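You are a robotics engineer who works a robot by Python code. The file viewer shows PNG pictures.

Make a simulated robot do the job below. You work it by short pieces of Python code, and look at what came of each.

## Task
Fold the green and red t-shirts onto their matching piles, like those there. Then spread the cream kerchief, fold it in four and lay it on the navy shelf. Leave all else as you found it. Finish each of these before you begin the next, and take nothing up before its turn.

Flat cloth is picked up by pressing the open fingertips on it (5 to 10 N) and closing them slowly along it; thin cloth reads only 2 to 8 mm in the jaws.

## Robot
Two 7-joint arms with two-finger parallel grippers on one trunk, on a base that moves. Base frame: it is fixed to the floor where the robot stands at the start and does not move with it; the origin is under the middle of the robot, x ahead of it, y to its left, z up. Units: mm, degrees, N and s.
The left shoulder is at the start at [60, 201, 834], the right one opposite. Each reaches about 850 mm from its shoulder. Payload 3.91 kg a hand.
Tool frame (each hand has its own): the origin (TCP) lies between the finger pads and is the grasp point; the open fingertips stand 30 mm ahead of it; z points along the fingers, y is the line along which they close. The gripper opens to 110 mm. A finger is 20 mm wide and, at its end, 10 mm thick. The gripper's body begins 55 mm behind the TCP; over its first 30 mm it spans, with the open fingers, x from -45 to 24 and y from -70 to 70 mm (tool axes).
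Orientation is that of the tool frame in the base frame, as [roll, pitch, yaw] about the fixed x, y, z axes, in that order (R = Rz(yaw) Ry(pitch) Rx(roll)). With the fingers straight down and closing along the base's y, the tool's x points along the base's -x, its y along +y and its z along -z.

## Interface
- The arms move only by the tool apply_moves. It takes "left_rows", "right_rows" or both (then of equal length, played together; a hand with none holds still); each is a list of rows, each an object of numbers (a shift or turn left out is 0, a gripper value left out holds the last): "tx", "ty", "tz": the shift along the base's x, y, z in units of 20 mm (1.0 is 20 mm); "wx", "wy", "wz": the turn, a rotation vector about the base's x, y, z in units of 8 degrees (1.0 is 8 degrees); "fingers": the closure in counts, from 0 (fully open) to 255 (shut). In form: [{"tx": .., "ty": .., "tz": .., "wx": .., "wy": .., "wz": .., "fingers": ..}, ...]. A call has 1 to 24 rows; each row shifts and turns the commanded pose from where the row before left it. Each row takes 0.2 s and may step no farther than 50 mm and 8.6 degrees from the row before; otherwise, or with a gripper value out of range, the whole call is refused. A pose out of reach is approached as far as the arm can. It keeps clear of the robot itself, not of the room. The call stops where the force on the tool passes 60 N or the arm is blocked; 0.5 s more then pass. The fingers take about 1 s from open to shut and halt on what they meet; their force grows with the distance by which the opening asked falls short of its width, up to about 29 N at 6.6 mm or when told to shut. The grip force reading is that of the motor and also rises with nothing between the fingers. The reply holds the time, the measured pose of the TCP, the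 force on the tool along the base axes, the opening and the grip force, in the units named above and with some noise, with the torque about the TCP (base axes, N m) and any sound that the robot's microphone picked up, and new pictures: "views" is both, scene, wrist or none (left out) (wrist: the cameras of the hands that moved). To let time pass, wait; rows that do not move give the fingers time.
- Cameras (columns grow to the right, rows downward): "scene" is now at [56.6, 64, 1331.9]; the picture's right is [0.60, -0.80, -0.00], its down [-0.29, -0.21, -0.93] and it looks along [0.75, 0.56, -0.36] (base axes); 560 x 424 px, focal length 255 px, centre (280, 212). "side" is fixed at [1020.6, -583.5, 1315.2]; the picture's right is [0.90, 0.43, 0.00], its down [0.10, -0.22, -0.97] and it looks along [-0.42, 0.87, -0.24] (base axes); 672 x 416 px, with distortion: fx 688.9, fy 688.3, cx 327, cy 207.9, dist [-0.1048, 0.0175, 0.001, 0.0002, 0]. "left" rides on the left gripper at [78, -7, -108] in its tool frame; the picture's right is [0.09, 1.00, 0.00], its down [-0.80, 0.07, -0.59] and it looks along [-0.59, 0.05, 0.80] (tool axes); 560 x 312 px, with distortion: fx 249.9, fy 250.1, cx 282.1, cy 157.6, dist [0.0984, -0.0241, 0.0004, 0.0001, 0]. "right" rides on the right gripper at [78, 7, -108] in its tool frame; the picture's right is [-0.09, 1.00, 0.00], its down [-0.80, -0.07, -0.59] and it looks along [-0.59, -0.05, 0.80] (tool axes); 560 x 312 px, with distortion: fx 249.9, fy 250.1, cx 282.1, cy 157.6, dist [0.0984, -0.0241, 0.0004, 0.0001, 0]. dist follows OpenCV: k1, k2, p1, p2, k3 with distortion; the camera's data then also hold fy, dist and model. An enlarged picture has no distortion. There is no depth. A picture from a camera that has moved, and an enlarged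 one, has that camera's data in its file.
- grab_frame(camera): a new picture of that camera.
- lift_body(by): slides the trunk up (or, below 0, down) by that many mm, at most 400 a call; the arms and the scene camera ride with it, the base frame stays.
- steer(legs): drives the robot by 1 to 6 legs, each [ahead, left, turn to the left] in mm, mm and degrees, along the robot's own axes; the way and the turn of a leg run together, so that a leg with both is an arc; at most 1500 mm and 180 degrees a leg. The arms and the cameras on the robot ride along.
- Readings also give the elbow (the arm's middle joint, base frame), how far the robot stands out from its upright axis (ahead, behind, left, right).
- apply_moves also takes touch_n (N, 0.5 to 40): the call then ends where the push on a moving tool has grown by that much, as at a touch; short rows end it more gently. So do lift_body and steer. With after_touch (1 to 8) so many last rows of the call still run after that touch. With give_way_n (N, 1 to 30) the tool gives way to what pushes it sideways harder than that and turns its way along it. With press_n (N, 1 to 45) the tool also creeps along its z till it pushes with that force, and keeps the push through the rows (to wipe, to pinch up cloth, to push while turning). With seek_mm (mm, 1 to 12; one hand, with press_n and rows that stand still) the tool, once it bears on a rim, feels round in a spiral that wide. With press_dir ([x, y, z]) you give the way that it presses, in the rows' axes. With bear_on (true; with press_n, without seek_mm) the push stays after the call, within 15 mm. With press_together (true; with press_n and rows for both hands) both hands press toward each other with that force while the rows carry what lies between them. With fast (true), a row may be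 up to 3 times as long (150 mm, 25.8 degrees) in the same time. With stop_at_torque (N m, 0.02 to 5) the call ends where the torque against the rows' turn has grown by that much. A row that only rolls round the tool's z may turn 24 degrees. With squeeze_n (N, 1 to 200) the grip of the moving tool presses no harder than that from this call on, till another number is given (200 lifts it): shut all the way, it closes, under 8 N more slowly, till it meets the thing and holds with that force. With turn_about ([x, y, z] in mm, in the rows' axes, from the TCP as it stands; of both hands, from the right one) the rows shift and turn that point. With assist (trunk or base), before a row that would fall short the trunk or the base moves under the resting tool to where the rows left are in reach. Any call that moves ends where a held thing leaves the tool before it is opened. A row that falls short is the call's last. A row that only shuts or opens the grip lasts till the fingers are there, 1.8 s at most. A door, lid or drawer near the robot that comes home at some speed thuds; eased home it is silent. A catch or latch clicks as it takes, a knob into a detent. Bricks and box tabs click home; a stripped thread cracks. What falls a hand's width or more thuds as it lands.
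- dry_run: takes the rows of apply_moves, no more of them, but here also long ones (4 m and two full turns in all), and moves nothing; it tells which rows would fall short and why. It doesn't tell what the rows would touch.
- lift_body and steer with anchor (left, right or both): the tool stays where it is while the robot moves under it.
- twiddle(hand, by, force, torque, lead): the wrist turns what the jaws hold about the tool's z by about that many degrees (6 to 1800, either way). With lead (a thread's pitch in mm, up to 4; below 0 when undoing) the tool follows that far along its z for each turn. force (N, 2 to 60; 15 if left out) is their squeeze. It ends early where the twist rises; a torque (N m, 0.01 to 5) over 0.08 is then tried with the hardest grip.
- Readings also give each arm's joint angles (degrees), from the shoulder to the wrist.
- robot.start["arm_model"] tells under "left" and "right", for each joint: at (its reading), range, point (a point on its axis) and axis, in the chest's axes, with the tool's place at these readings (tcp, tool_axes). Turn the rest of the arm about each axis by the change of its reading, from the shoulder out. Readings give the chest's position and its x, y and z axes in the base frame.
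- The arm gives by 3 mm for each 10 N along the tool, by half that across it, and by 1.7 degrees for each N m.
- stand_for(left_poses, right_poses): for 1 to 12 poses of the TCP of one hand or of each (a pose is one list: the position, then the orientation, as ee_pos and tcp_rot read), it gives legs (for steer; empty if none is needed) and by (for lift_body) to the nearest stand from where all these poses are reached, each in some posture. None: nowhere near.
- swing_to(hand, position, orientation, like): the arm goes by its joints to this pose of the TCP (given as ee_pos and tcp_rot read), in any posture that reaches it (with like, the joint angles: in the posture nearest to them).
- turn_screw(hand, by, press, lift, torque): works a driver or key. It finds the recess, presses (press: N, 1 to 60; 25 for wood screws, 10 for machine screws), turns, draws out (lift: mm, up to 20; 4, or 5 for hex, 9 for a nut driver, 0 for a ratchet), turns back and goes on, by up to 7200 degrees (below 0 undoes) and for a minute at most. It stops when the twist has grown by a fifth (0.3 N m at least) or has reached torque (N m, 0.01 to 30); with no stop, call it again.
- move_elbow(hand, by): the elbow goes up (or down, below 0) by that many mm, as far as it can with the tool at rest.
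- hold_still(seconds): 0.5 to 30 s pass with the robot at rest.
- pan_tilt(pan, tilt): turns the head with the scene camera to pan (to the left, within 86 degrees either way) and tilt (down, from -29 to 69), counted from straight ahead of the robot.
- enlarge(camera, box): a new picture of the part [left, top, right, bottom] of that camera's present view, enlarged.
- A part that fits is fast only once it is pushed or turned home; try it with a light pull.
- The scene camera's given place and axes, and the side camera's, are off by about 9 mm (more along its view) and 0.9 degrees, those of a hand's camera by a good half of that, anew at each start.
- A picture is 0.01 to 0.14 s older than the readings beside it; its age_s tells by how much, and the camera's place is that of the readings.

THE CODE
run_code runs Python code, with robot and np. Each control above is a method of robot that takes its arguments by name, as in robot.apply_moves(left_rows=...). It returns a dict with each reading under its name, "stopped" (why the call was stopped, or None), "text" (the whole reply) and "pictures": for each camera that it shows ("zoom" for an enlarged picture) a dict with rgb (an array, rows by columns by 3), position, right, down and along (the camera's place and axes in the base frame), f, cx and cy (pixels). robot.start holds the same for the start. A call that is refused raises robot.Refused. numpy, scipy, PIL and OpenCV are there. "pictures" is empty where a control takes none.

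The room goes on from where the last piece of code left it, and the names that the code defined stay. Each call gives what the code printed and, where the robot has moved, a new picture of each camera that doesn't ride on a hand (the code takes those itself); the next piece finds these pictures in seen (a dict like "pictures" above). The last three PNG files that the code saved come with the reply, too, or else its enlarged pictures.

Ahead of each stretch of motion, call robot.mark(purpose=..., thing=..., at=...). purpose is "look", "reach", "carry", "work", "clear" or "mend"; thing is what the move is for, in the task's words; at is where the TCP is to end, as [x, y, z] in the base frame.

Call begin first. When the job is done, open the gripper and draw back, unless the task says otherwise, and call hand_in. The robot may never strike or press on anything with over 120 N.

Request:
begin()

```text
The code runs in /workdir/runs/start0.
time: 0.0
left_ee_pos: [404.4, 429.1, 1039.9]
left_tcp_rot: [-179.9, 0.0, -180.0]
left_force: [0.0, 0.0, 0.0]
left_wrist_torque: [0.0, 0.0, 0.0]
left_width: 110.0
left_gripper_force: 0.0
left_joint angles: [8.3, 11.6, -4.9, 53.0, -19.7, 109.6, -20.7]
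left_elbow: [127.0, 324.0, 1142.0]
right_ee_pos: [442.4, 53.5, 1038.7]
right_tcp_rot: [-179.9, -0.1, -180.0]
right_force: [0.0, 0.0, 0.0]
right_wrist_torque: [0.0, 0.0, 0.0]
right_width: 110.0
right_gripper_force: 0.0
right_joint angles: [-48.5, 42.9, -10.1, 38.0, -9.0, 112.4, 37.7]
right_elbow: [213.0, -124.0, 1126.0]
trunk travel left (down, up): [-278.0, 312.0]
robot x, y, heading: [2.0, -1.3, 0.1]
stands out: [500.0, 290.0, 500.0, 300.0]
chest position: [1.4, 1.0, 833.7]
chest axes: [[1.0, 0.0, -0.0017], [0.0, 1.0, -0.0012], [0.0017, 0.0012, 1.0]]
head pan, tilt: [36.5, 20.9]
at 0 s; pictures: scene, side
```

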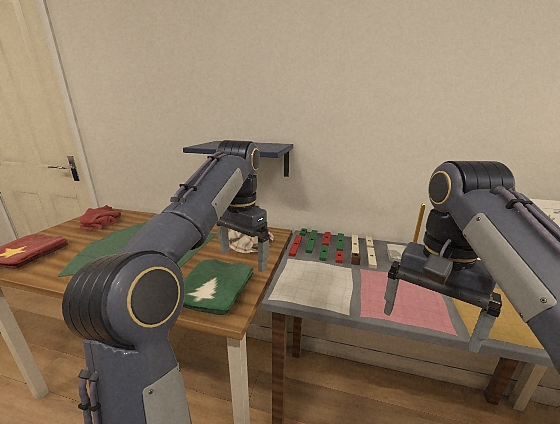

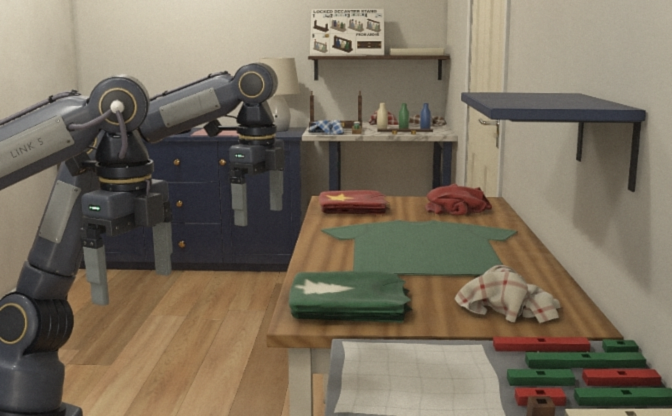

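```python
import json
print(robot.start.keys())
for k,v in robot.start.items():
    if k not in ('pictures',): print(k, v)
for k,p in robot.start['pictures'].items():
    print(k, {a:(b if a!='rgb' else b.shape) for a,b in p.items()})
r=robot.enlarge(camera='side', box=[260,170,620,350])
print({a:(b if a!='rgb' else b.shape) for a,b in r['pictures']['zoom'].items()})
r2=robot.enlarge(camera='scene', box=[0,180,300,340])
```

```text
dict_keys(['stopped', 'text', 'time', 'left_ee_pos', 'left_tcp_rot', 'left_force', 'left_wrist_torque', 'left_width', 'left_gripper_force', 'left_joint angles', 'left_elbow', 'right_ee_pos', 'right_tcp_rot', 'right_force', 'right_wrist_torque', 'right_width', 'right_gripper_force', 'right_joint angles', 'right_elbow', 'trunk travel left (down, up)', 'robot x, y, heading', 'stands out', 'chest position', 'chest axes', 'head pan, tilt', 'pictures', 'arm_model'])
stopped None
text time: 0.0
left_ee_pos: [404.4, 429.1, 1039.9]
left_tcp_rot: [-179.9, 0.0, -180.0]
left_force: [0.0, 0.0, 0.0]
left_wrist_torque: [0.0, 0.0, 0.0]
left_width: 110.0
left_gripper_force: 0.0
left_joint angles: [8.3, 11.6, -4.9, 53.0, -19.7, 109.6, -20.7]
left_elbow: [127.0, 324.0, 1142.0]
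right_ee_pos: [442.4, 53.5, 1038.7]
right_tcp_rot: [-179.9, -0.1, -180.0]
right_force: [0.0, 0.0, 0.0]
right_wrist_torque: [0.0, 0.0, 0.0]
right_width: 110.0
right_gripper_force: 0.0
right_joint angles: [-48.5, 42.9, -10.1, 38.0, -9.0, 112.4, 37.7]
right_elbow: [213.0, -124.0, 1126.0]
trunk travel left (down, up): [-278.0, 312.0]
robot x, y, heading: [2.0, -1.3, 0.1]
stands out: [500.0, 290.0, 500.0, 300.0]
chest position: [1.4, 1.0, 833.7]
chest axes: [[1.0, 0.0, -0.0017], [0.0, 1.0, -0.0012], [0.0017, 0.0012, 1.0]]
head pan, tilt: [36.5, 20.9]
time 0.0
left_ee_pos [404.4, 429.1, 1039.9]
left_tcp_rot [-179.9, 0.0, -180.0]
left_force [0.0, 0.0, 0.0]
left_wrist_torque [0.0, 0.0, 0.0]
left_width 110.0
left_gripper_force 0.0
left_joint angles [8.3, 11.6, -4.9, 53.0, -19.7, 109.6, -20.7]
left_elbow [127.0, 324.0, 1142.0]
right_ee_pos [442.4, 53.5, 1038.7]
right_tcp_rot [-179.9, -0.1, -180.0]
right_force [0.0, 0.0, 0.0]
right_wrist_torque [0.0, 0.0, 0.0]
right_width 110.0
right_gripper_force 0.0
right_joint angles [-48.5, 42.9, -10.1, 38.0, -9.0, 112.4, 37.7]
right_elbow [213.0, -124.0, 1126.0]
trunk travel left (down, up) [-278.0, 312.0]
robot x, y, heading [2.0, -1.3, 0.1]
stands out [500.0, 290.0, 500.0, 300.0]
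chest position [1.4, 1.0, 833.7]
chest axes [[1.0, 0.0, -0.0017], [0.0, 1.0, -0.0012], [0.0017, 0.0012, 1.0]]
head pan, tilt [36.5, 20.9]
arm_model {'left': {'at': [8.31, 11.63, -4.85, 52.98, -19.7, 109.57, -20.67], 'range': [[-129.0, 129.0], [-84.0, 118.0], [-147.0, 147.0], [2.0, 152.0], [-164.0, 164.0], [-115.0, 115.0], [-172.0, 172.0]], 'point': [[58.9, 145.4, -150.7], [58.6, 200.4, 0.6], [78.7, 237.2, 92.9], [125.5, 322.9, 308.4], [213.5, 356.0, 342.1], [400.3, 426.4, 413.8], [400.5, 426.5, 343.8]], 'axis': [[-0.0016, 0.3418, 0.9398], [-0.144, 0.9299, -0.3385], [-0.198, -0.3622, -0.9108], [-0.2255, 0.9211, -0.3173], [-0.8808, -0.3319, -0.3376], [-0.3527, 0.9358, 0.0], [-0.0027, -0.0011, 1.0]], 'slides': [False, False, False, False, False, False, False], 'tcp': [400.9, 426.6, 208.8], 'tool_axes': [[-1.0, 0.0004, -0.0027], [0.0004, 1.0, 0.0011], [0.0027, 0.0011, -1.0]]}, 'right': {'at': [-48.49, 42.94, -10.11, 37.96, -9.0, 112.42, 37.73], 'range': [[-129.0, 129.0], [-84.0, 118.0], [-147.0, 147.0], [2.0, 152.0], [-164.0, 164.0], [-115.0, 115.0], [-172.0, 172.0]], 'point': [[58.9, -147.0, -151.0], [58.6, -202.4, 0.1], [104.2, -179.3, 87.7], [210.7, -125.6, 292.0], [283.6, -69.1, 330.3], [438.5, 50.8, 411.8], [438.6, 50.9, 341.8]], 'axis': [[0.0016, 0.344, -0.939], [-0.7493, 0.6223, 0.2267], [0.45, 0.2271, 0.8637], [-0.6523, 0.7441, 0.1442], [0.73, 0.5656, 0.3838], [-0.6124, 0.7906, -0.0003], [0.0022, 0.0013, -1.0]], 'slides': [False, False, False, False, False, False, False], 'tcp': [438.9, 51.1, 206.8], 'tool_axes': [[-1.0, -0.0005, -0.0022], [-0.0005, 1.0, 0.0013], [0.0022, 0.0013, -1.0]]}}
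scene {'position': array([  56.6,   64. , 1331.9]), 'right': array([ 5.953e-01, -8.035e-01, -1.000e-04]), 'down': array([-0.288 , -0.2133, -0.9335]), 'along': array([ 0.7501,  0.5558, -0.3585]), 'f': 255.0, 'cx': 280.0, 'cy': 212.0, 'age_s': 0.051, 'rgb': (424, 560, 3)}
right {'position': array([ 364.4,   60.5, 1147.3]), 'right': array([ 0.0886,  0.9961, -0.0014]), 'down': array([ 0.8018, -0.0705,  0.5934]), 'along': array([ 0.5909, -0.0536, -0.8049]), 'f': 249.9, 'cx': 282.1, 'cy': 157.6, 'fy': 250.1, 'dist': array([ 0.0984, -0.0241,  0.0004,  0.0001,  0.    ]), 'model': 'radial', 'age_s': 0.037, 'rgb': (312, 560, 3)}
left {'position': array([ 326. ,  421.7, 1148.1]), 'right': array([-0.0866,  0.9963, -0.0014]), 'down': array([0.8018, 0.0706, 0.5935]), 'along': array([ 0.5913,  0.0503, -0.8048]), 'f': 249.9, 'cx': 282.1, 'cy': 157.6, 'fy': 250.1, 'dist': array([ 0.0984, -0.0241,  0.0004,  0.0001,  0.    ]), 'model': 'radial', 'age_s': 0.039, 'rgb': (312, 560, 3)}
side {'position': array([1020.6, -583.5, 1315.2]), 'right': array([0.9012, 0.4333, 0.    ]), 'down': array([ 0.1041, -0.2165, -0.9707]), 'along': array([-0.4206,  0.8748, -0.2402]), 'f': 688.9, 'cx': 327.0, 'cy': 207.9, 'fy': 688.3, 'dist': array([-0.1048,  0.0175,  0.001 ,  0.0002,  0.    ]), 'model': 'radial', 'age_s': 0.096, 'rgb': (416, 672, 3)}
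{'position': array([1020.6, -583.5, 1315.2]), 'right': array([0.9012, 0.4333, 0.    ]), 'down': array([ 0.1041, -0.2165, -0.9707]), 'along': array([-0.4206,  0.8748, -0.2402]), 'f': 1260.9, 'cx': 123.2, 'cy': 110.3, 'age_s': 0.096, 'rgb': (416, 672, 3)}
at 0 s; pictures: 002_zoom.png, 003_zoom.png
```

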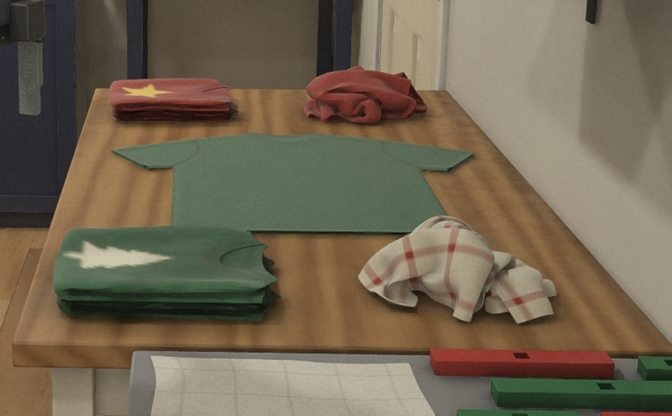

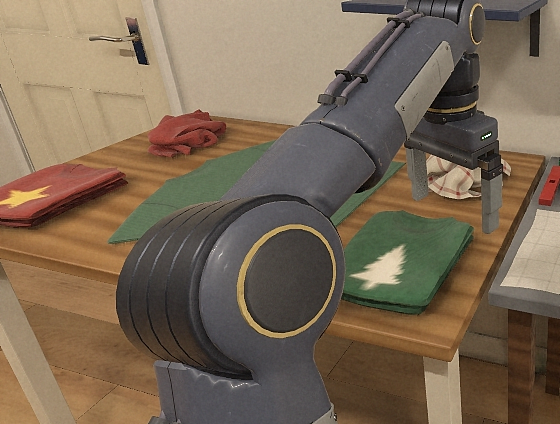

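```python
import cv2, numpy as np
from PIL import Image
from scipy.spatial.transform import Rotation as Rot
np.set_printoptions(precision=1, suppress=True)
def ray(p,u,v):
    fx=p['f']; fy=p.get('fy',fx)
    if 'dist' in p:
        K=np.array([[fx,0,p['cx']],[0,fy,p['cy']],[0,0,1.]])
        x,y=cv2.undistortPoints(np.array([[[u,v]]],float),K,np.array(p['dist'],float))[0,0]
    else:
        x=(u-p['cx'])/fx; y=(v-p['cy'])/fy
    d=np.array(p['right'])*x+np.array(p['down'])*y+np.array(p['along'])
    return np.array(p['position'],float), d/np.linalg.norm(d)
def onz(p,u,v,z):
    o,d=ray(p,u,v); return o+d*(z-o[2])/d[2]
def tri(*obs):
    A=np.zeros((3,3));b=np.zeros(3);rs=[]
    for p,u,v in obs:
        o,d=ray(p,u,v);M=np.eye(3)-np.outer(d,d);A+=M;b+=M@o;rs.append((o,M))
    X=np.linalg.solve(A,b)
    return X,[round(float(np.linalg.norm(M@(X-o))),1) for o,M in rs]
def proj(p,X):
    X=np.atleast_2d(np.array(X,float))-np.array(p['position'])
    z=X@np.array(p['along']); x=X@np.array(p['right'])/z; y=X@np.array(p['down'])/z
    if 'dist' in p:
        k1,k2,p1,p2,k3=p['dist']; r2=x*x+y*y; f=1+k1*r2+k2*r2**2+k3*r2**3
        x,y=x*f+2*p1*x*y+p2*(r2+2*x*x), y*f+p1*(r2+2*y*y)+2*p2*x*y
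    uv=np.stack([x*p['f']+p['cx'], y*p.get('fy',p['f'])+p['cy']],-1)
    uv[z<=0]=-1e4
    return uv
def save(p,name,s=2):
    im=p['rgb'] if isinstance(p,dict) else p
    im=cv2.resize(np.ascontiguousarray(im),None,fx=s,fy=s,interpolation=cv2.INTER_CUBIC)
    Image.fromarray(im).save(name+'.png')
def grab(c): return robot.grab_frame(camera=c)['pictures'][c]
def zoom(c,box): return robot.enlarge(camera=c,box=box)['pictures']['zoom']
S0=robot.start['pictures']
save(S0['left'],'l'); save(S0['side'],'sd'); save(S0['scene'],'sc')
```

```text
at 0 s; pictures: l.png, sd.png, sc.png
```

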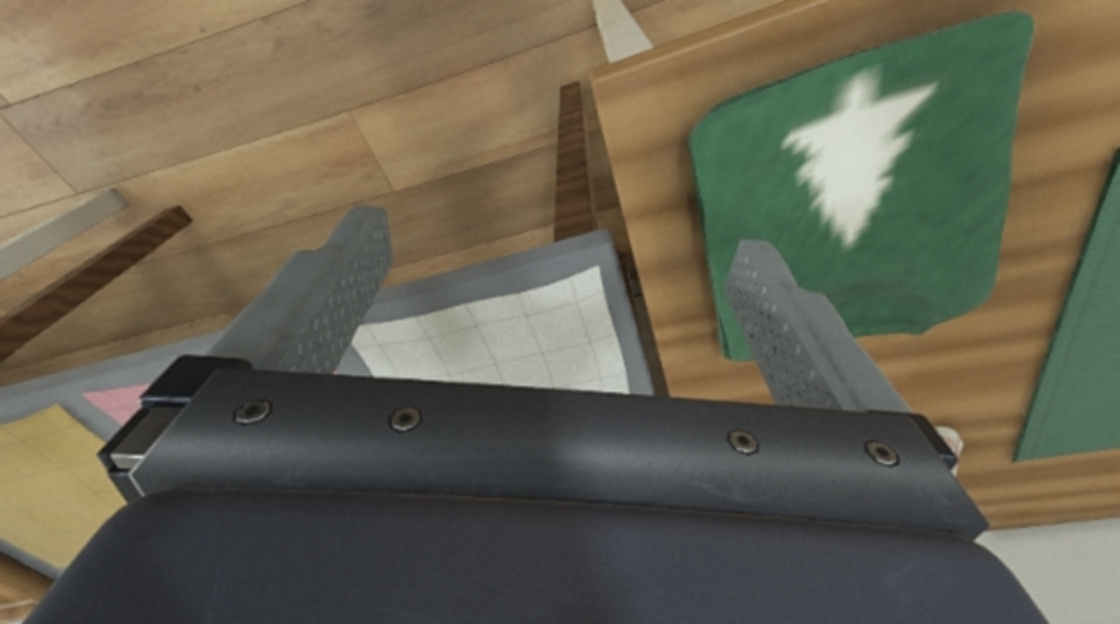

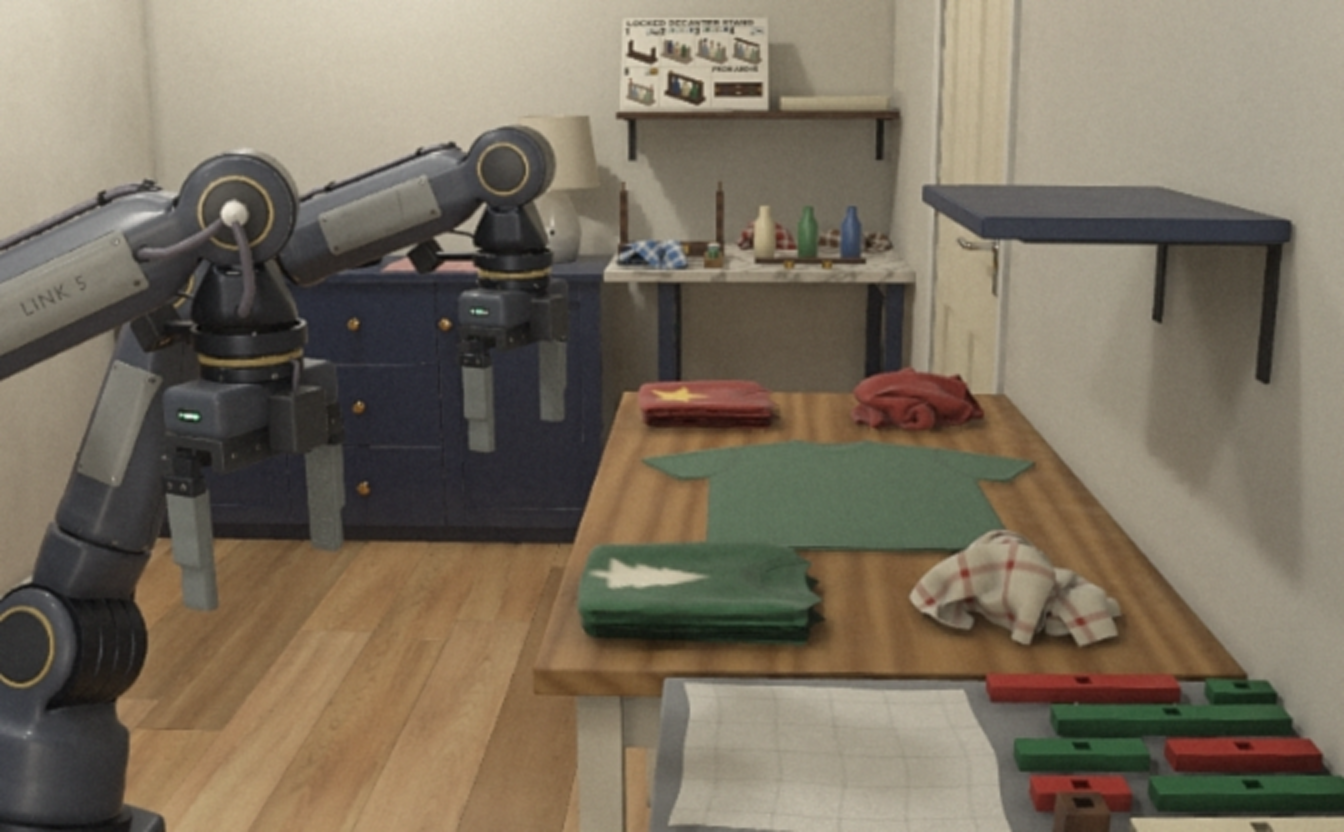

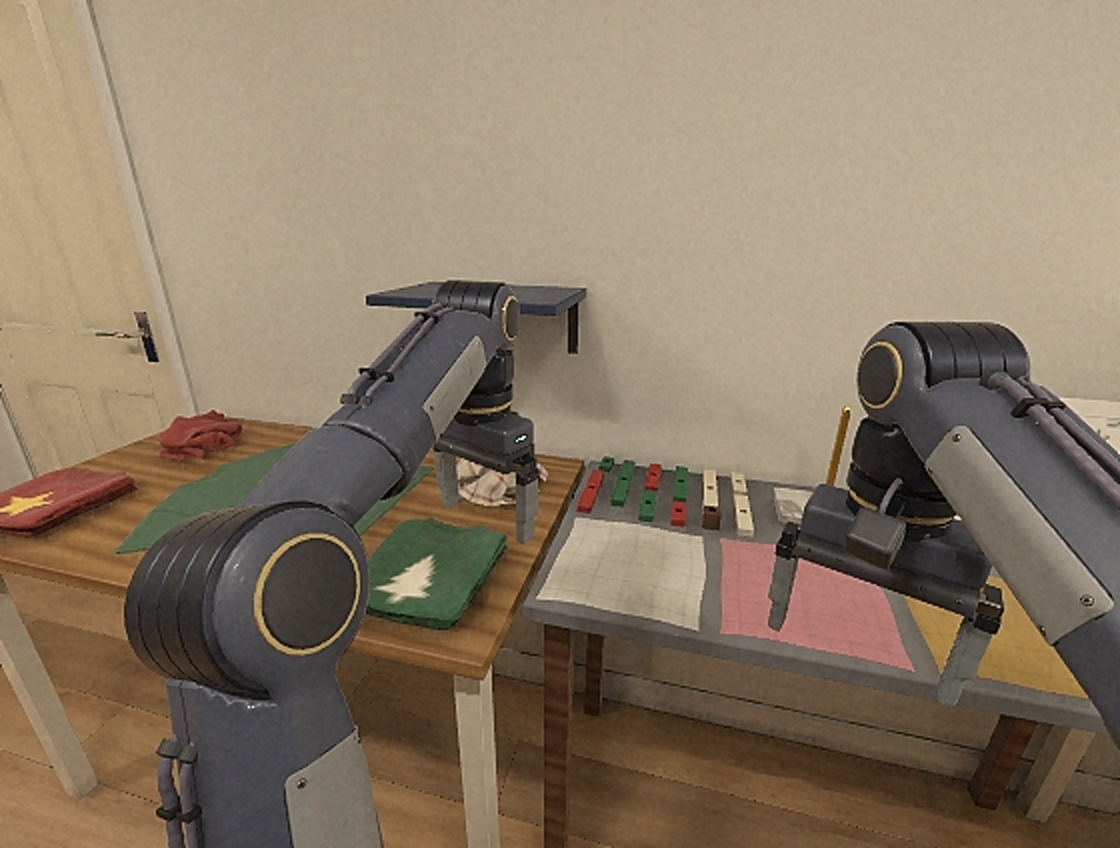

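```python
sd,sc,lf=S0['side'],S0['scene'],S0['left']
def h(u,v): return ((u+.5)/2-.5,(v+.5)/2-.5)
print('corner',tri((sd,*h(534,670)),(sc,*h(485,668)),(lf,*h(592,73))))
print('far corner',tri((sd,*h(1246,678)),(sc,*h(584,461))))
print('tree tip',tri((sd,*h(708,577)),(sc,*h(432,555)),(lf,*h(849,248))))
print('sleeve',tri((sd,*h(642,462)),(sc,*h(116,553))))
print('hem',tri((sd,*h(1005,545)),(sc,*h(433,467)),(lf,*h(1014,461))))
print('shelf',tri((sd,*h(923,186)),(sc,*h(366,296))), tri((sd,*h(982,220)),(sc,*h(556,307))), tri((sd,*h(1291,222)),(sc,*h(586,289))))
for zt in (740,760):
  print(zt)
  for n,uv in dict(c1=(534,670),c2=(1246,678),c3=(1003,394),c4=(624,392),s1=(642,462),s2=(1034,463),hemn=(707,547),hemf=(1005,548),sh1=(790,441),sh2=(875,442)).items():
    print(n,onz(sd,*h(*uv),zt))
```

```text
corner (array([402.6, 445.9, 781.6]), [7.8, 11.9, 7.2])
far corner (array([1016.8,  701.2,  784.6]), [7.5, 7.5])
tree tip (array([492.7, 645.8, 821.8]), [7.8, 13.1, 5.8])
sleeve (array([ 192. , 1113.9,  796.1]), [16.2, 16.2])
hem (array([738.5, 933.8, 799.7]), [5.3, 16.4, 11.2])
shelf (array([ 623.1,  935.2, 1206.6]), [8.1, 8.1]) (array([ 764.3,  597.7, 1202.2]), [4.6, 4.6]) (array([1010.7,  701.4, 1204.5]), [4.3, 4.3])
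740
c1 [362.2 508.2 740. ]
c2 [1014.5  788.9  740. ]
c3 [ 526.1 1951.8  740. ]
c4 [-120.2 1657.4  740. ]
s1 [ 122.6 1240.1  740. ]
s2 [ 669.4 1495.2  740. ]
hemn [369.4 923.1 740. ]
hemf [ 711.  1079.9  740. ]
sh1 [ 283.8 1456.2  740. ]
sh2 [ 410.4 1510.   740. ]
760
c1 [385.1 470.2 760. ]
c2 [1014.7  741.2  760. ]
c3 [ 543.3 1863.7  760. ]
c4 [ -80.5 1579.5  760. ]
s1 [ 153.8 1176.7  760. ]
s2 [ 681.7 1422.9  760. ]
hemn [392.1 870.7 760. ]
hemf [ 721.8 1022.1  760. ]
sh1 [ 309.4 1385.3  760. ]
sh2 [ 431.6 1437.2  760. ]
at 0 s; pictures: none, as the robot has not moved
```

```python
ZT=782
for n,uv in dict(c1=(534,670),c2=(1246,678),c3=(1003,394),c4=(624,392)).items(): print(n,onz(sd,*h(*uv),ZT))
TH=np.radians(23.0); O=np.array([408.,432.,0])
def setframe():
    global EX,EY,RT
    EX=np.array([np.cos(TH),np.sin(TH),0]); EY=np.array([-np.sin(TH),np.cos(TH),0]); RT=np.stack([EX,EY,[0,0,1]],1)
setframe()
def W(p): return np.array(p,float)@RT.T+O
def T(p): return (np.array(p,float)-O)@RT
def ortho(p,name=None,xr=(-60,720),yr=(-60,1240),z=None,s=1.0,grid=100,pts=None,ret=False):
    # picture: up = +x(table, to the wall), left = +y(table)
    z=ZT if z is None else z
    xs=np.arange(xr[1],xr[0],-1/s); ys=np.arange(yr[1],yr[0],-1/s)
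    X,Y=np.meshgrid(xs,ys,indexing='ij')
    P=W(np.stack([X.ravel(),Y.ravel(),np.full(X.size,z)],1))
    uv=proj(p,P).reshape(*X.shape,2).astype(np.float32)
    im=cv2.remap(np.ascontiguousarray(p['rgb']),uv[...,0],uv[...,1],cv2.INTER_CUBIC)
    raw=im.copy()
    if grid:
        ov=im.copy()
        for x in range(int(np.ceil(xr[0]/grid))*grid,int(xr[1]),grid):
            r=int(round((xr[1]-x)*s)); cv2.line(ov,(0,r),(im.shape[1],r),(255,255,255),1)
        for y in range(int(np.ceil(yr[0]/grid))*grid,int(yr[1]),grid):
            c=int(round((yr[1]-y)*s)); cv2.line(ov,(c,0),(c,im.shape[0]),(255,255,255),1)
        im=cv2.addWeighted(ov,0.3,im,0.7,0)
        for x in range(int(np.ceil(xr[0]/grid))*grid,int(xr[1]),grid):
            r=int(round((xr[1]-x)*s)); cv2.putText(im,'x%d'%x,(2,r-2),0,0.42,(255,255,0),1)
        for y in range(int(np.ceil(yr[0]/grid))*grid,int(yr[1]),grid):
            c=int(round((yr[1]-y)*s)); cv2.putText(im,'y%d'%y,(c+2,12),0,0.42,(0,255,255),1)
    if pts is not None:
        for q in pts: cv2.circle(im,(int(round((yr[1]-q[1])*s)),int(round((xr[1]-q[0])*s))),4,(255,0,255),1)
    if name: Image.fromarray(im).save(name+'.png')
    return raw if ret else None
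zs=zoom('side',[260,170,620,350])
ortho(zs,'o1')
z1=zoom('side',[280,260,420,330]); z2=zoom('side',[305,175,505,225])
save(z1,'z1',1.5); save(z2,'z2',1.5)
print('robot in table frame',T([2,-1.3,0]))
for q in ([623,935,1206],[764,598,1202],[1011,701,1204]): print(T(q))
```

```text
c1 [410.3 428.5 782. ]
c2 [1014.9  688.7  782. ]
c3 [ 562.2 1766.7  782. ]
c4 [ -36.9 1493.8  782. ]
robot in table frame [-543.  -240.2    0. ]
[ 394.4  379.  1206. ]
[ 392.6   13.7 1202. ]
[ 660.2   12.  1204. ]
at 0 s; pictures: o1.png, z1.png, z2.png
```

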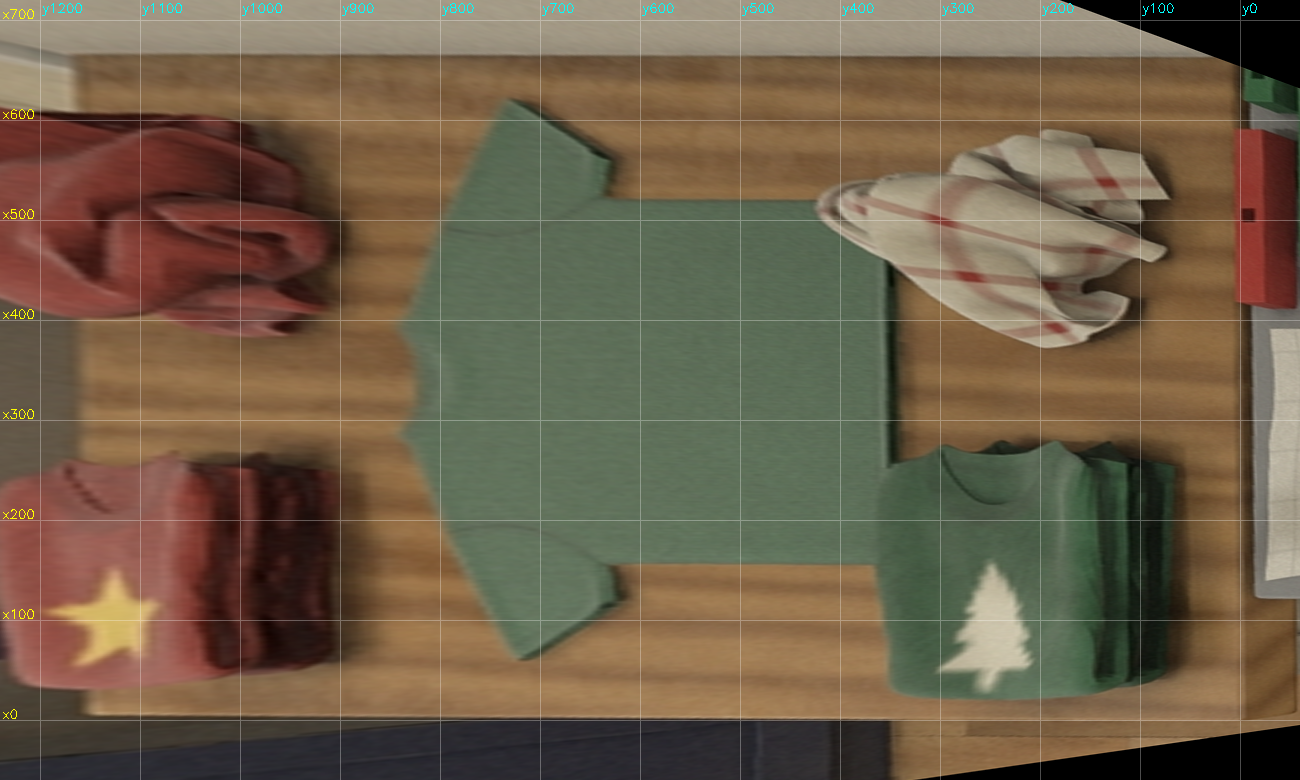

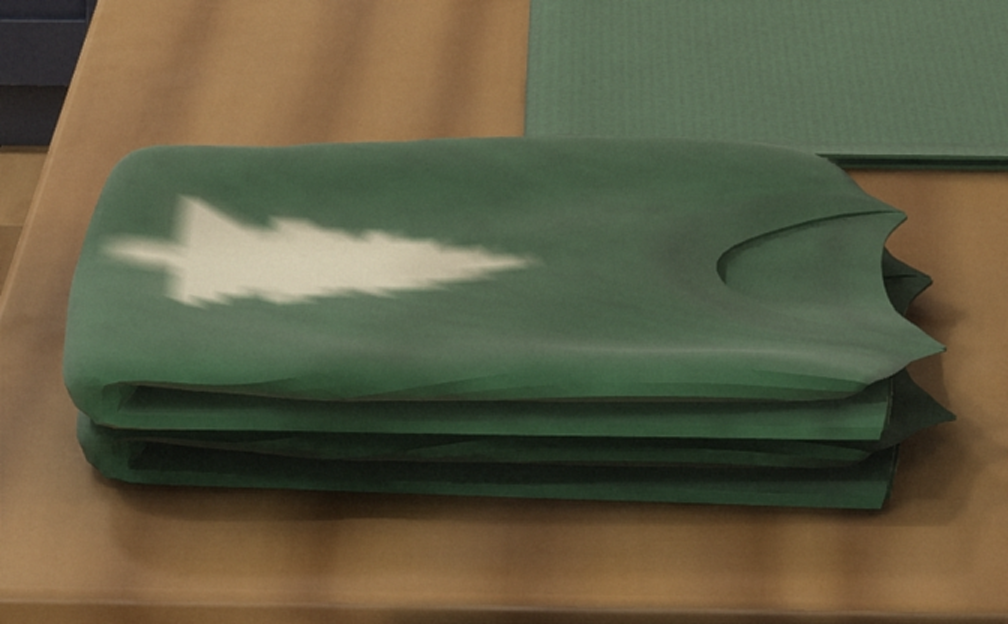

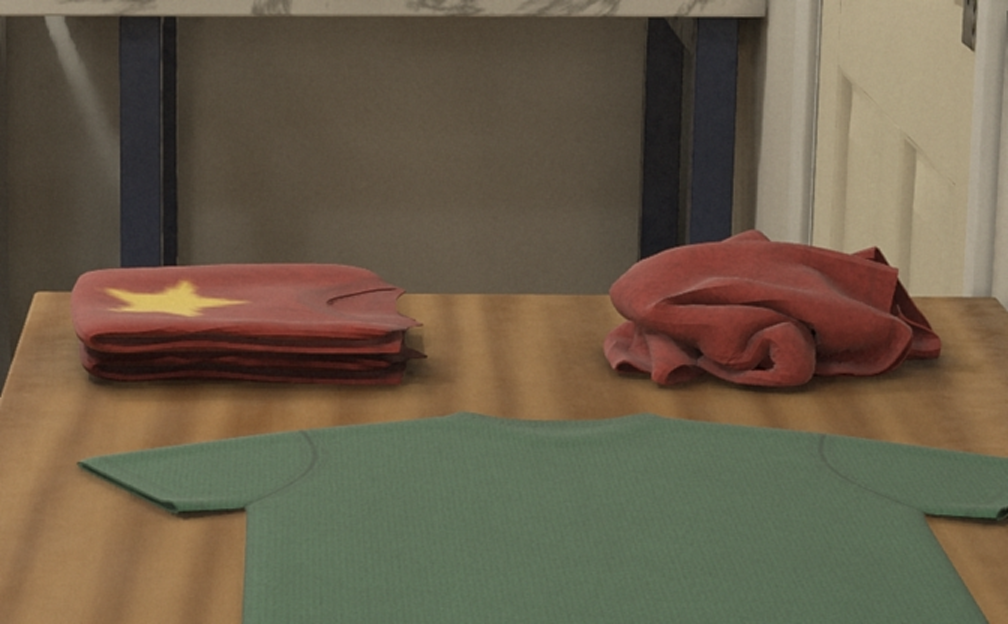

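```python
robot.mark(purpose='look', thing='table and floor ahead', at=[404,429,1040])
r=robot.pan_tilt(pan=0, tilt=60)
p=r['pictures']['scene']; print(r['text']); print({a:b for a,b in p.items() if a!='rgb'})
save(p,'sc')
```

```text
time: 1.5
left_ee_pos: [404.3, 428.9, 1040.0]
left_tcp_rot: [-179.9, -0.1, -180.0]
left_force: [0.0, 0.0, -0.1]
left_wrist_torque: [0.0, 0.0, 0.0]
left_width: 110.0
left_gripper_force: 0.1
left_joint angles: [8.3, 11.7, -4.9, 52.9, -19.7, 109.6, -20.7]
left_elbow: [128.0, 324.0, 1142.0]
right_ee_pos: [442.7, 54.0, 1039.0]
right_tcp_rot: [-179.9, -0.1, -180.0]
right_force: [0.2, 0.1, 0.1]
right_wrist_torque: [-0.01, 0.04, 0.0]
right_width: 110.0
right_gripper_force: 0.1
right_joint angles: [-48.5, 43.2, -10.1, 37.5, -9.0, 112.7, 37.7]
right_elbow: [213.0, -123.0, 1125.0]
trunk travel left (down, up): [-278.0, 312.0]
robot x, y, heading: [2.0, -1.3, 0.1]
stands out: [500.0, 290.0, 500.0, 300.0]
chest position: [1.4, 1.0, 833.7]
chest axes: [[1.0, 0.0, -0.0017], [0.0, 1.0, -0.0011], [0.0017, 0.0011, 1.0]]
head pan, tilt: [0.0, 60.0]
{'position': array([  45.2,    1.4, 1268.7]), 'right': array([-0., -1.,  0.]), 'down': array([-0.9, -0. , -0.5]), 'along': array([ 0.5, -0. , -0.9]), 'f': 255.0, 'cx': 280.0, 'cy': 212.0, 'age_s': 0.042}
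at 1 s; pictures: scene, side, sc.png
```

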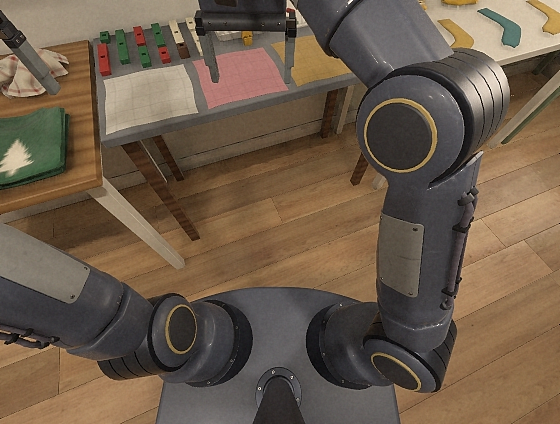

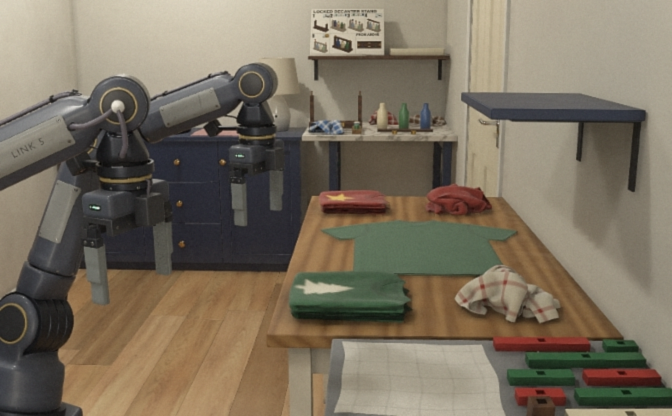

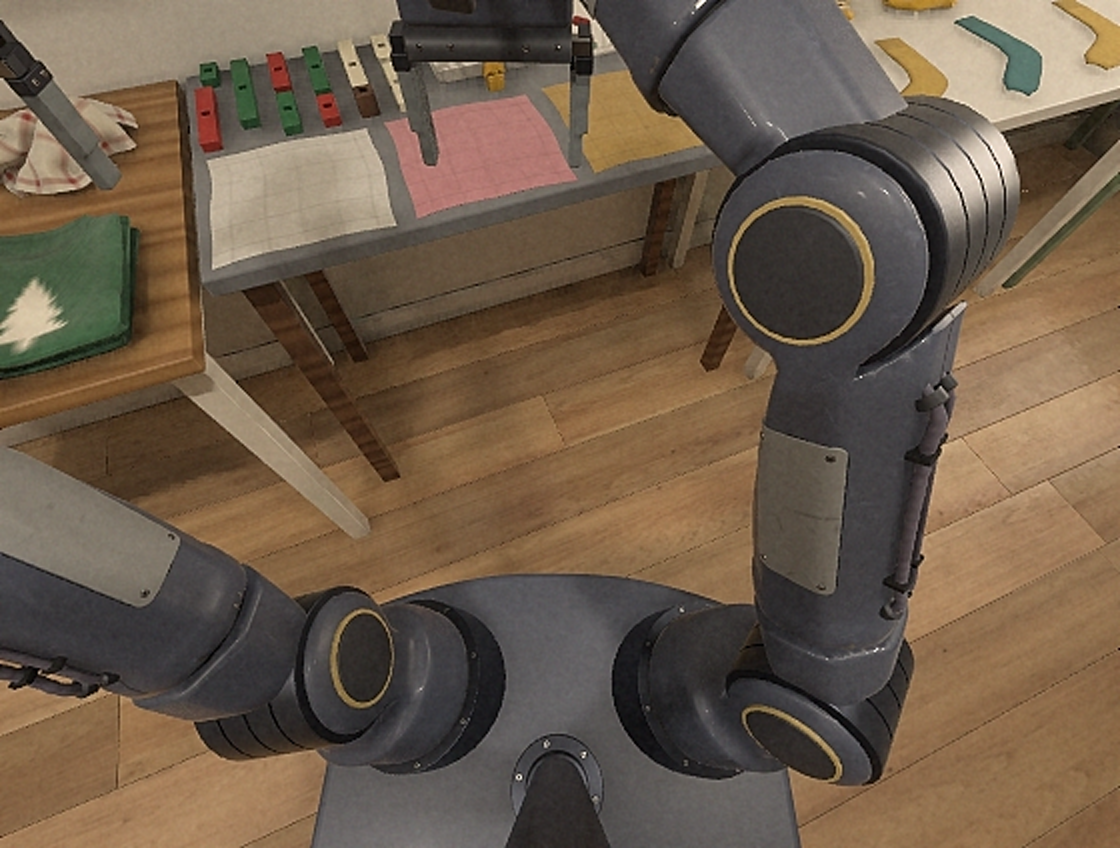

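```python
from scipy.optimize import least_squares
AM=robot.start['arm_model']
def fk(hand,q,full=False):
    m=AM[hand]; R=np.eye(3); t=np.zeros(3); pts=[]
    for i in range(7):
        p=np.array(m['point'][i]); a=np.array(m['axis'][i]); a=a/np.linalg.norm(a)
        pts.append(R@p+t)
        Ri=Rot.from_rotvec(a*np.radians(q[i]-m['at'][i])).as_matrix()
        t=t+R@(p-Ri@p); R=R@Ri
    P=R@np.array(m['tcp'])+t; Rt=R@np.array(m['tool_axes']).T
    return (P,Rt,np.array(pts)) if full else (P,Rt)
def ik(hand,P,Rm,q0,w=0.02):
    rg=np.array(AM[hand]['range'])
    def f(q):
        p,R=fk(hand,q)
        return np.r_[p-P,Rot.from_matrix(R@Rm.T).as_rotvec()*200,w*(q-q0)]
    s=least_squares(f,np.clip(q0,rg[:,0]+2.1,rg[:,1]-2.1),bounds=(rg[:,0]+2,rg[:,1]-2))
    return s.x,np.linalg.norm(s.fun[:6])
R0=np.diag([-1.,1,-1])
def ori(yaw=0,tilt=0,roll=0):
    # table frame. tilt>0: fingers point toward +x (hand's heading); yaw about z; roll>0: fingers point to +y
    return Rot.from_euler('z',yaw,degrees=True).as_matrix()@Rot.from_euler('x',roll,degrees=True).as_matrix()@Rot.from_euler('y',-tilt,degrees=True).as_matrix()@R0
print(ori(0,30)[:,2], ori(0,0,20)[:,2])
def chk(hand,p,Rm,stand,q0=None):
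    c=np.array([stand[0],stand[1],834+stand[2]])
    q0=np.array(AM[hand]['at']) if q0 is None else q0
    q,e=ik(hand,np.array(p)-c,Rm,q0)
    return q,round(e,1),fk(hand,q,True)[2][3]+c
for xr in (-250,-220):
  for lift in (120,180):
    for tilt in (20,30,40):
        tip=np.array([585,690,ZT+4]); Rm=ori(0,tilt)
        a=chk('left',tip-30*Rm[:,2],Rm,(xr,540,lift))
        tip=np.array([508,385,ZT+4])
        b=chk('right',tip-30*Rm[:,2],Rm,(xr,540,lift))
        print(xr,lift,tilt,a,b)
p=seen['scene']
print(onz(p,*h(204,357),ZT),T(onz(p,*h(204,357),ZT)),T(onz(p,*h(176,80),ZT)),T(onz(p,*h(0,415),ZT)))
print([T(onz(p,*h(*uv),0)) for uv in [(346,537),(360,540),(371,527)]])
```

```text
[ 0.5  0.  -0.9] [ 0.   0.3 -0.9]
-250 120 20 (array([ -5.2,  86.2,  -4.6,   4. , -17.1,  64.6,   5. ]), np.float64(36.1), array([144.4, 719.3, 986.5])) (array([ -8.7,  71.4, -10.8,  33.1, -13. ,  58. ,   8.5]), np.float64(0.0), array([ 125.1,  346.1, 1072.4]))
-250 120 30 (array([ -5.2,  87.1,  -4.2,   4. , -18.5,  59.2,   5.7]), np.float64(9.0), array([144.7, 717.9, 981.8])) (array([-10.4,  64.1, -11.6,  51.8, -18.1,  37.5,  14.3]), np.float64(0.0), array([ 107.4,  338.3, 1112.1]))
-250 120 40 (array([ -6.6,  76.3,  -8. ,  30.3, -21.2,  36.2,  13.2]), np.float64(0.0), array([ 134.6,  732.1, 1043.3])) (array([-13.4,  61. , -16.6,  64.3, -23.8,  18.9,  22.9]), np.float64(0.0), array([  95.8,  345.5, 1132.1]))
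-250 180 20 (array([ -3.5,  91. ,  -4.6,   4. , -17.2,  59.8,   5.1]), np.float64(35.3), array([ 145.9,  719.2, 1016.8])) (array([ -6.8,  76. , -10.6,  34.4, -13.6,  51.9,   9.1]), np.float64(0.0), array([ 134. ,  346.1, 1105. ]))
-250 180 30 (array([ -3.4,  92. ,  -4.3,   4. , -18.7,  54. ,   6. ]), np.float64(8.9), array([ 145.8,  717.8, 1011. ])) (array([ -8.4,  69.5, -11.7,  52. , -19.4,  31.5,  15.8]), np.float64(0.0), array([ 121.7,  340.5, 1141.5]))
-250 180 40 (array([ -5. ,  82.1,  -9.3,  29.1, -20.7,  31.3,  13.8]), np.float64(0.0), array([ 142. ,  728.9, 1068.9])) (array([-12.3,  67.5, -18.8,  63.6, -23.8,  12.8,  25.1]), np.float64(0.0), array([ 113.5,  355.7, 1158.9]))
-220 120 20 (array([ -5.6,  85.7,  -3.9,   4. , -17.8,  69.4,   5.1]), np.float64(14.5), array([174. , 718.3, 990.2])) (array([-10.4,  64.2, -11.1,  48.3, -14.7,  50.6,  11.2]), np.float64(0.0), array([ 137.5,  338.3, 1111.8]))
-220 120 30 (array([ -6.5,  75.7,  -5.2,  27.2, -20.4,  49.9,  10.6]), np.float64(0.0), array([ 163.8,  734. , 1046.3])) (array([-12.2,  59. , -12.8,  62.8, -20.2,  32.1,  17.5]), np.float64(0.0), array([ 121.4,  335.1, 1139.2]))
-220 120 40 (array([ -9.6,  69. , -12.6,  46.4, -20.4,  28. ,  16.8]), np.float64(0.0), array([ 149.5,  732.3, 1087. ])) (array([-16.8,  57.3, -20.3,  73.6, -24.5,  14. ,  25.9]), np.float64(0.0), array([ 110.4,  352. , 1154.4]))
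-220 180 20 (array([ -3.8,  90.6,  -3.9,   4. , -17.9,  64.5,   5.3]), np.float64(13.3), array([ 175.8,  718.2, 1019.7])) (array([ -8.3,  69.1, -10.7,  49.2, -15.8,  44.4,  12.1]), np.float64(0.0), array([ 150.9,  339.1, 1143.4]))
-220 180 30 (array([ -4.9,  80.7,  -6. ,  27.5, -20.4,  44.3,  11.3]), np.float64(0.0), array([ 170.8,  732.6, 1076.2])) (array([-10.3,  64.8, -13.3,  63. , -21.6,  25.8,  19.5]), np.float64(0.0), array([ 139.1,  339.6, 1168.7]))
-220 180 40 (array([ -8.6,  75. , -15.4,  45.5, -17.8,  22.4,  16.7]), np.float64(0.0), array([ 161.3,  724.3, 1113.8])) (array([-16.1,  64.4, -23.2,  73. , -22.8,   7.2,  27.2]), np.float64(0.0), array([ 131.2,  367. , 1180.7]))
[417.6 425.1 782. ] [  6.2 -10.1 782. ] [682.3  -7.5 782. ] [  9.5 204.1 782. ]
[array([77.8, 90.6,  0. ]), array([56.2, 59.5,  0. ]), array([79.1, 26.3,  0. ])]
at 1 s; pictures: none, as the robot has not moved
```

```python
ST=dict(r)
def upd(r):
    for k,v in r.items():
        if k not in ('pictures',): ST[k]=v
    return r
def rob():
    x,y,hd=ST['robot x, y, heading']; return np.r_[T([x,y,0])[:2],hd-np.degrees(TH)]
def leg(a,b):
    th=np.radians(b[2]-a[2]); c,s=np.cos(np.radians(a[2])),np.sin(np.radians(a[2]))
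    d=np.array([[c,s],[-s,c]])@(np.array(b[:2])-np.array(a[:2]))
    if abs(th)>1e-4:
        V=np.array([[np.sin(th),-(1-np.cos(th))],[1-np.cos(th),np.sin(th)]])/th; d=np.linalg.solve(V,d)
    return [round(float(d[0]),1),round(float(d[1]),1),round(float(np.degrees(th)),2)]
def pose(hd):
    return T(ST[hd+'_ee_pos']), RT.T@Rot.from_euler('xyz',ST[hd+'_tcp_rot'],degrees=True).as_matrix()
def tip(hd):
    p,R=pose(hd); return p+30*R[:,2]
def show(r=None):
    if r is not None:
        print('stopped:',r['stopped'])
        known=('time:','left_','right_','trunk travel','robot x','stands out','chest ','head pan')
        ex=[l for l in r['text'].split('\n') if not l.startswith(known)]
        if ex: print('  ',' | '.join(ex))
    print('t',ST['time'],'rob',rob(),'chest z',ST['chest position'][2])
    for hd in ('left','right'):
        p,R=pose(hd)
        print(' ',hd,'tip',tip(hd),'zaxis',np.round(R[:,2],2).tolist(),'yaxis',np.round(R[:,1],2).tolist(),'w',ST[hd+'_width'],'gf',ST[hd+'_gripper_force'],'F',np.array(ST[hd+'_force'])@RT,'q',np.round(ST[hd+'_joint angles']).astype(int).tolist(),'elb',T(ST[hd+'_elbow']).round())
robot.mark(purpose='reach', thing='green t-shirt', at=W([-40,860,1190]).tolist())
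r=upd(robot.lift_body(by=150)); show(r)
L=leg(rob(),[-440,470,0]); print(L)
r=upd(robot.steer(legs=[L])); show(r)
```

```text
stopped: None
t 3.6 rob [-543.  -240.2  -22.9] chest z 985.2
  left tip [  -4.2   -0.9 1159.7] zaxis [-0.0, -0.0, -1.0] yaxis [0.39, 0.92, -0.0] w 110.0 gf 0.0 F [-0.3 -0.2  0.3] q [8, 12, -5, 53, -20, 109, -21] elb [-301.   10. 1293.]
  right tip [-116.2 -361.2 1158.7] zaxis [-0.0, -0.0, -1.0] yaxis [0.39, 0.92, -0.0] w 110.0 gf 0.1 F [ 0.2 -0.2  0.3] q [-48, 43, -10, 38, -9, 112, 38] elb [-397. -436. 1277.]
[-40.3, 721.3, 22.9]
stopped: None
t 7.8 rob [-430.8  474.9   -1.5] chest z 984.2
  left tip [ -17.4  893.6 1160. ] zaxis [-0.0, -0.0, -1.0] yaxis [0.02, 1.0, -0.0] w 110.0 gf 0.0 F [-0.1  0.   0. ] q [8, 12, -5, 53, -20, 110, -21] elb [-297.  795. 1292.]
  right tip [  12.1  517.2 1158.5] zaxis [-0.0, -0.0, -1.0] yaxis [0.02, 1.0, -0.0] w 110.0 gf 0.0 F [ 0.1 -0.  -0.1] q [-48, 43, -10, 38, -9, 112, 38] elb [-222.  344. 1276.]
at 8 s; pictures: scene, side
```

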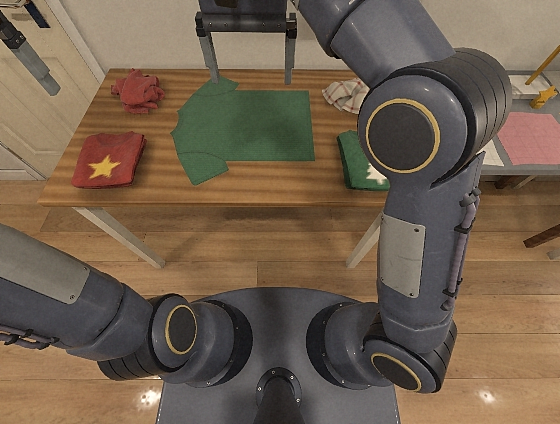

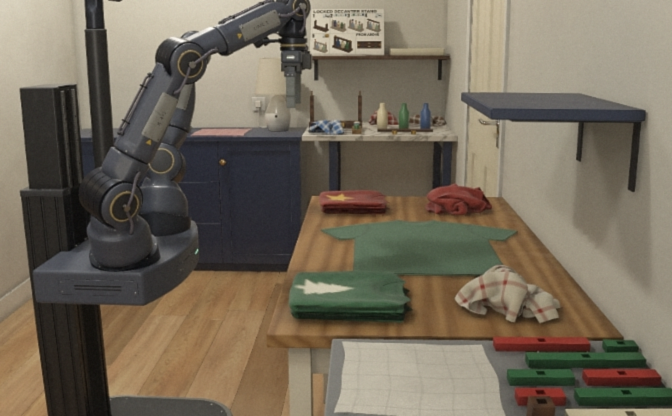

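```python
A_sc=zoom('scene',[30,40,410,230]); A_l=grab('left'); A_r=grab('right'); A_full=seen['scene']
ortho(A_sc,'o1'); ortho(A_r,'o2'); ortho(A_l,'o3')
```

```text
at 8 s; pictures: o1.png, o2.png, o3.png
```

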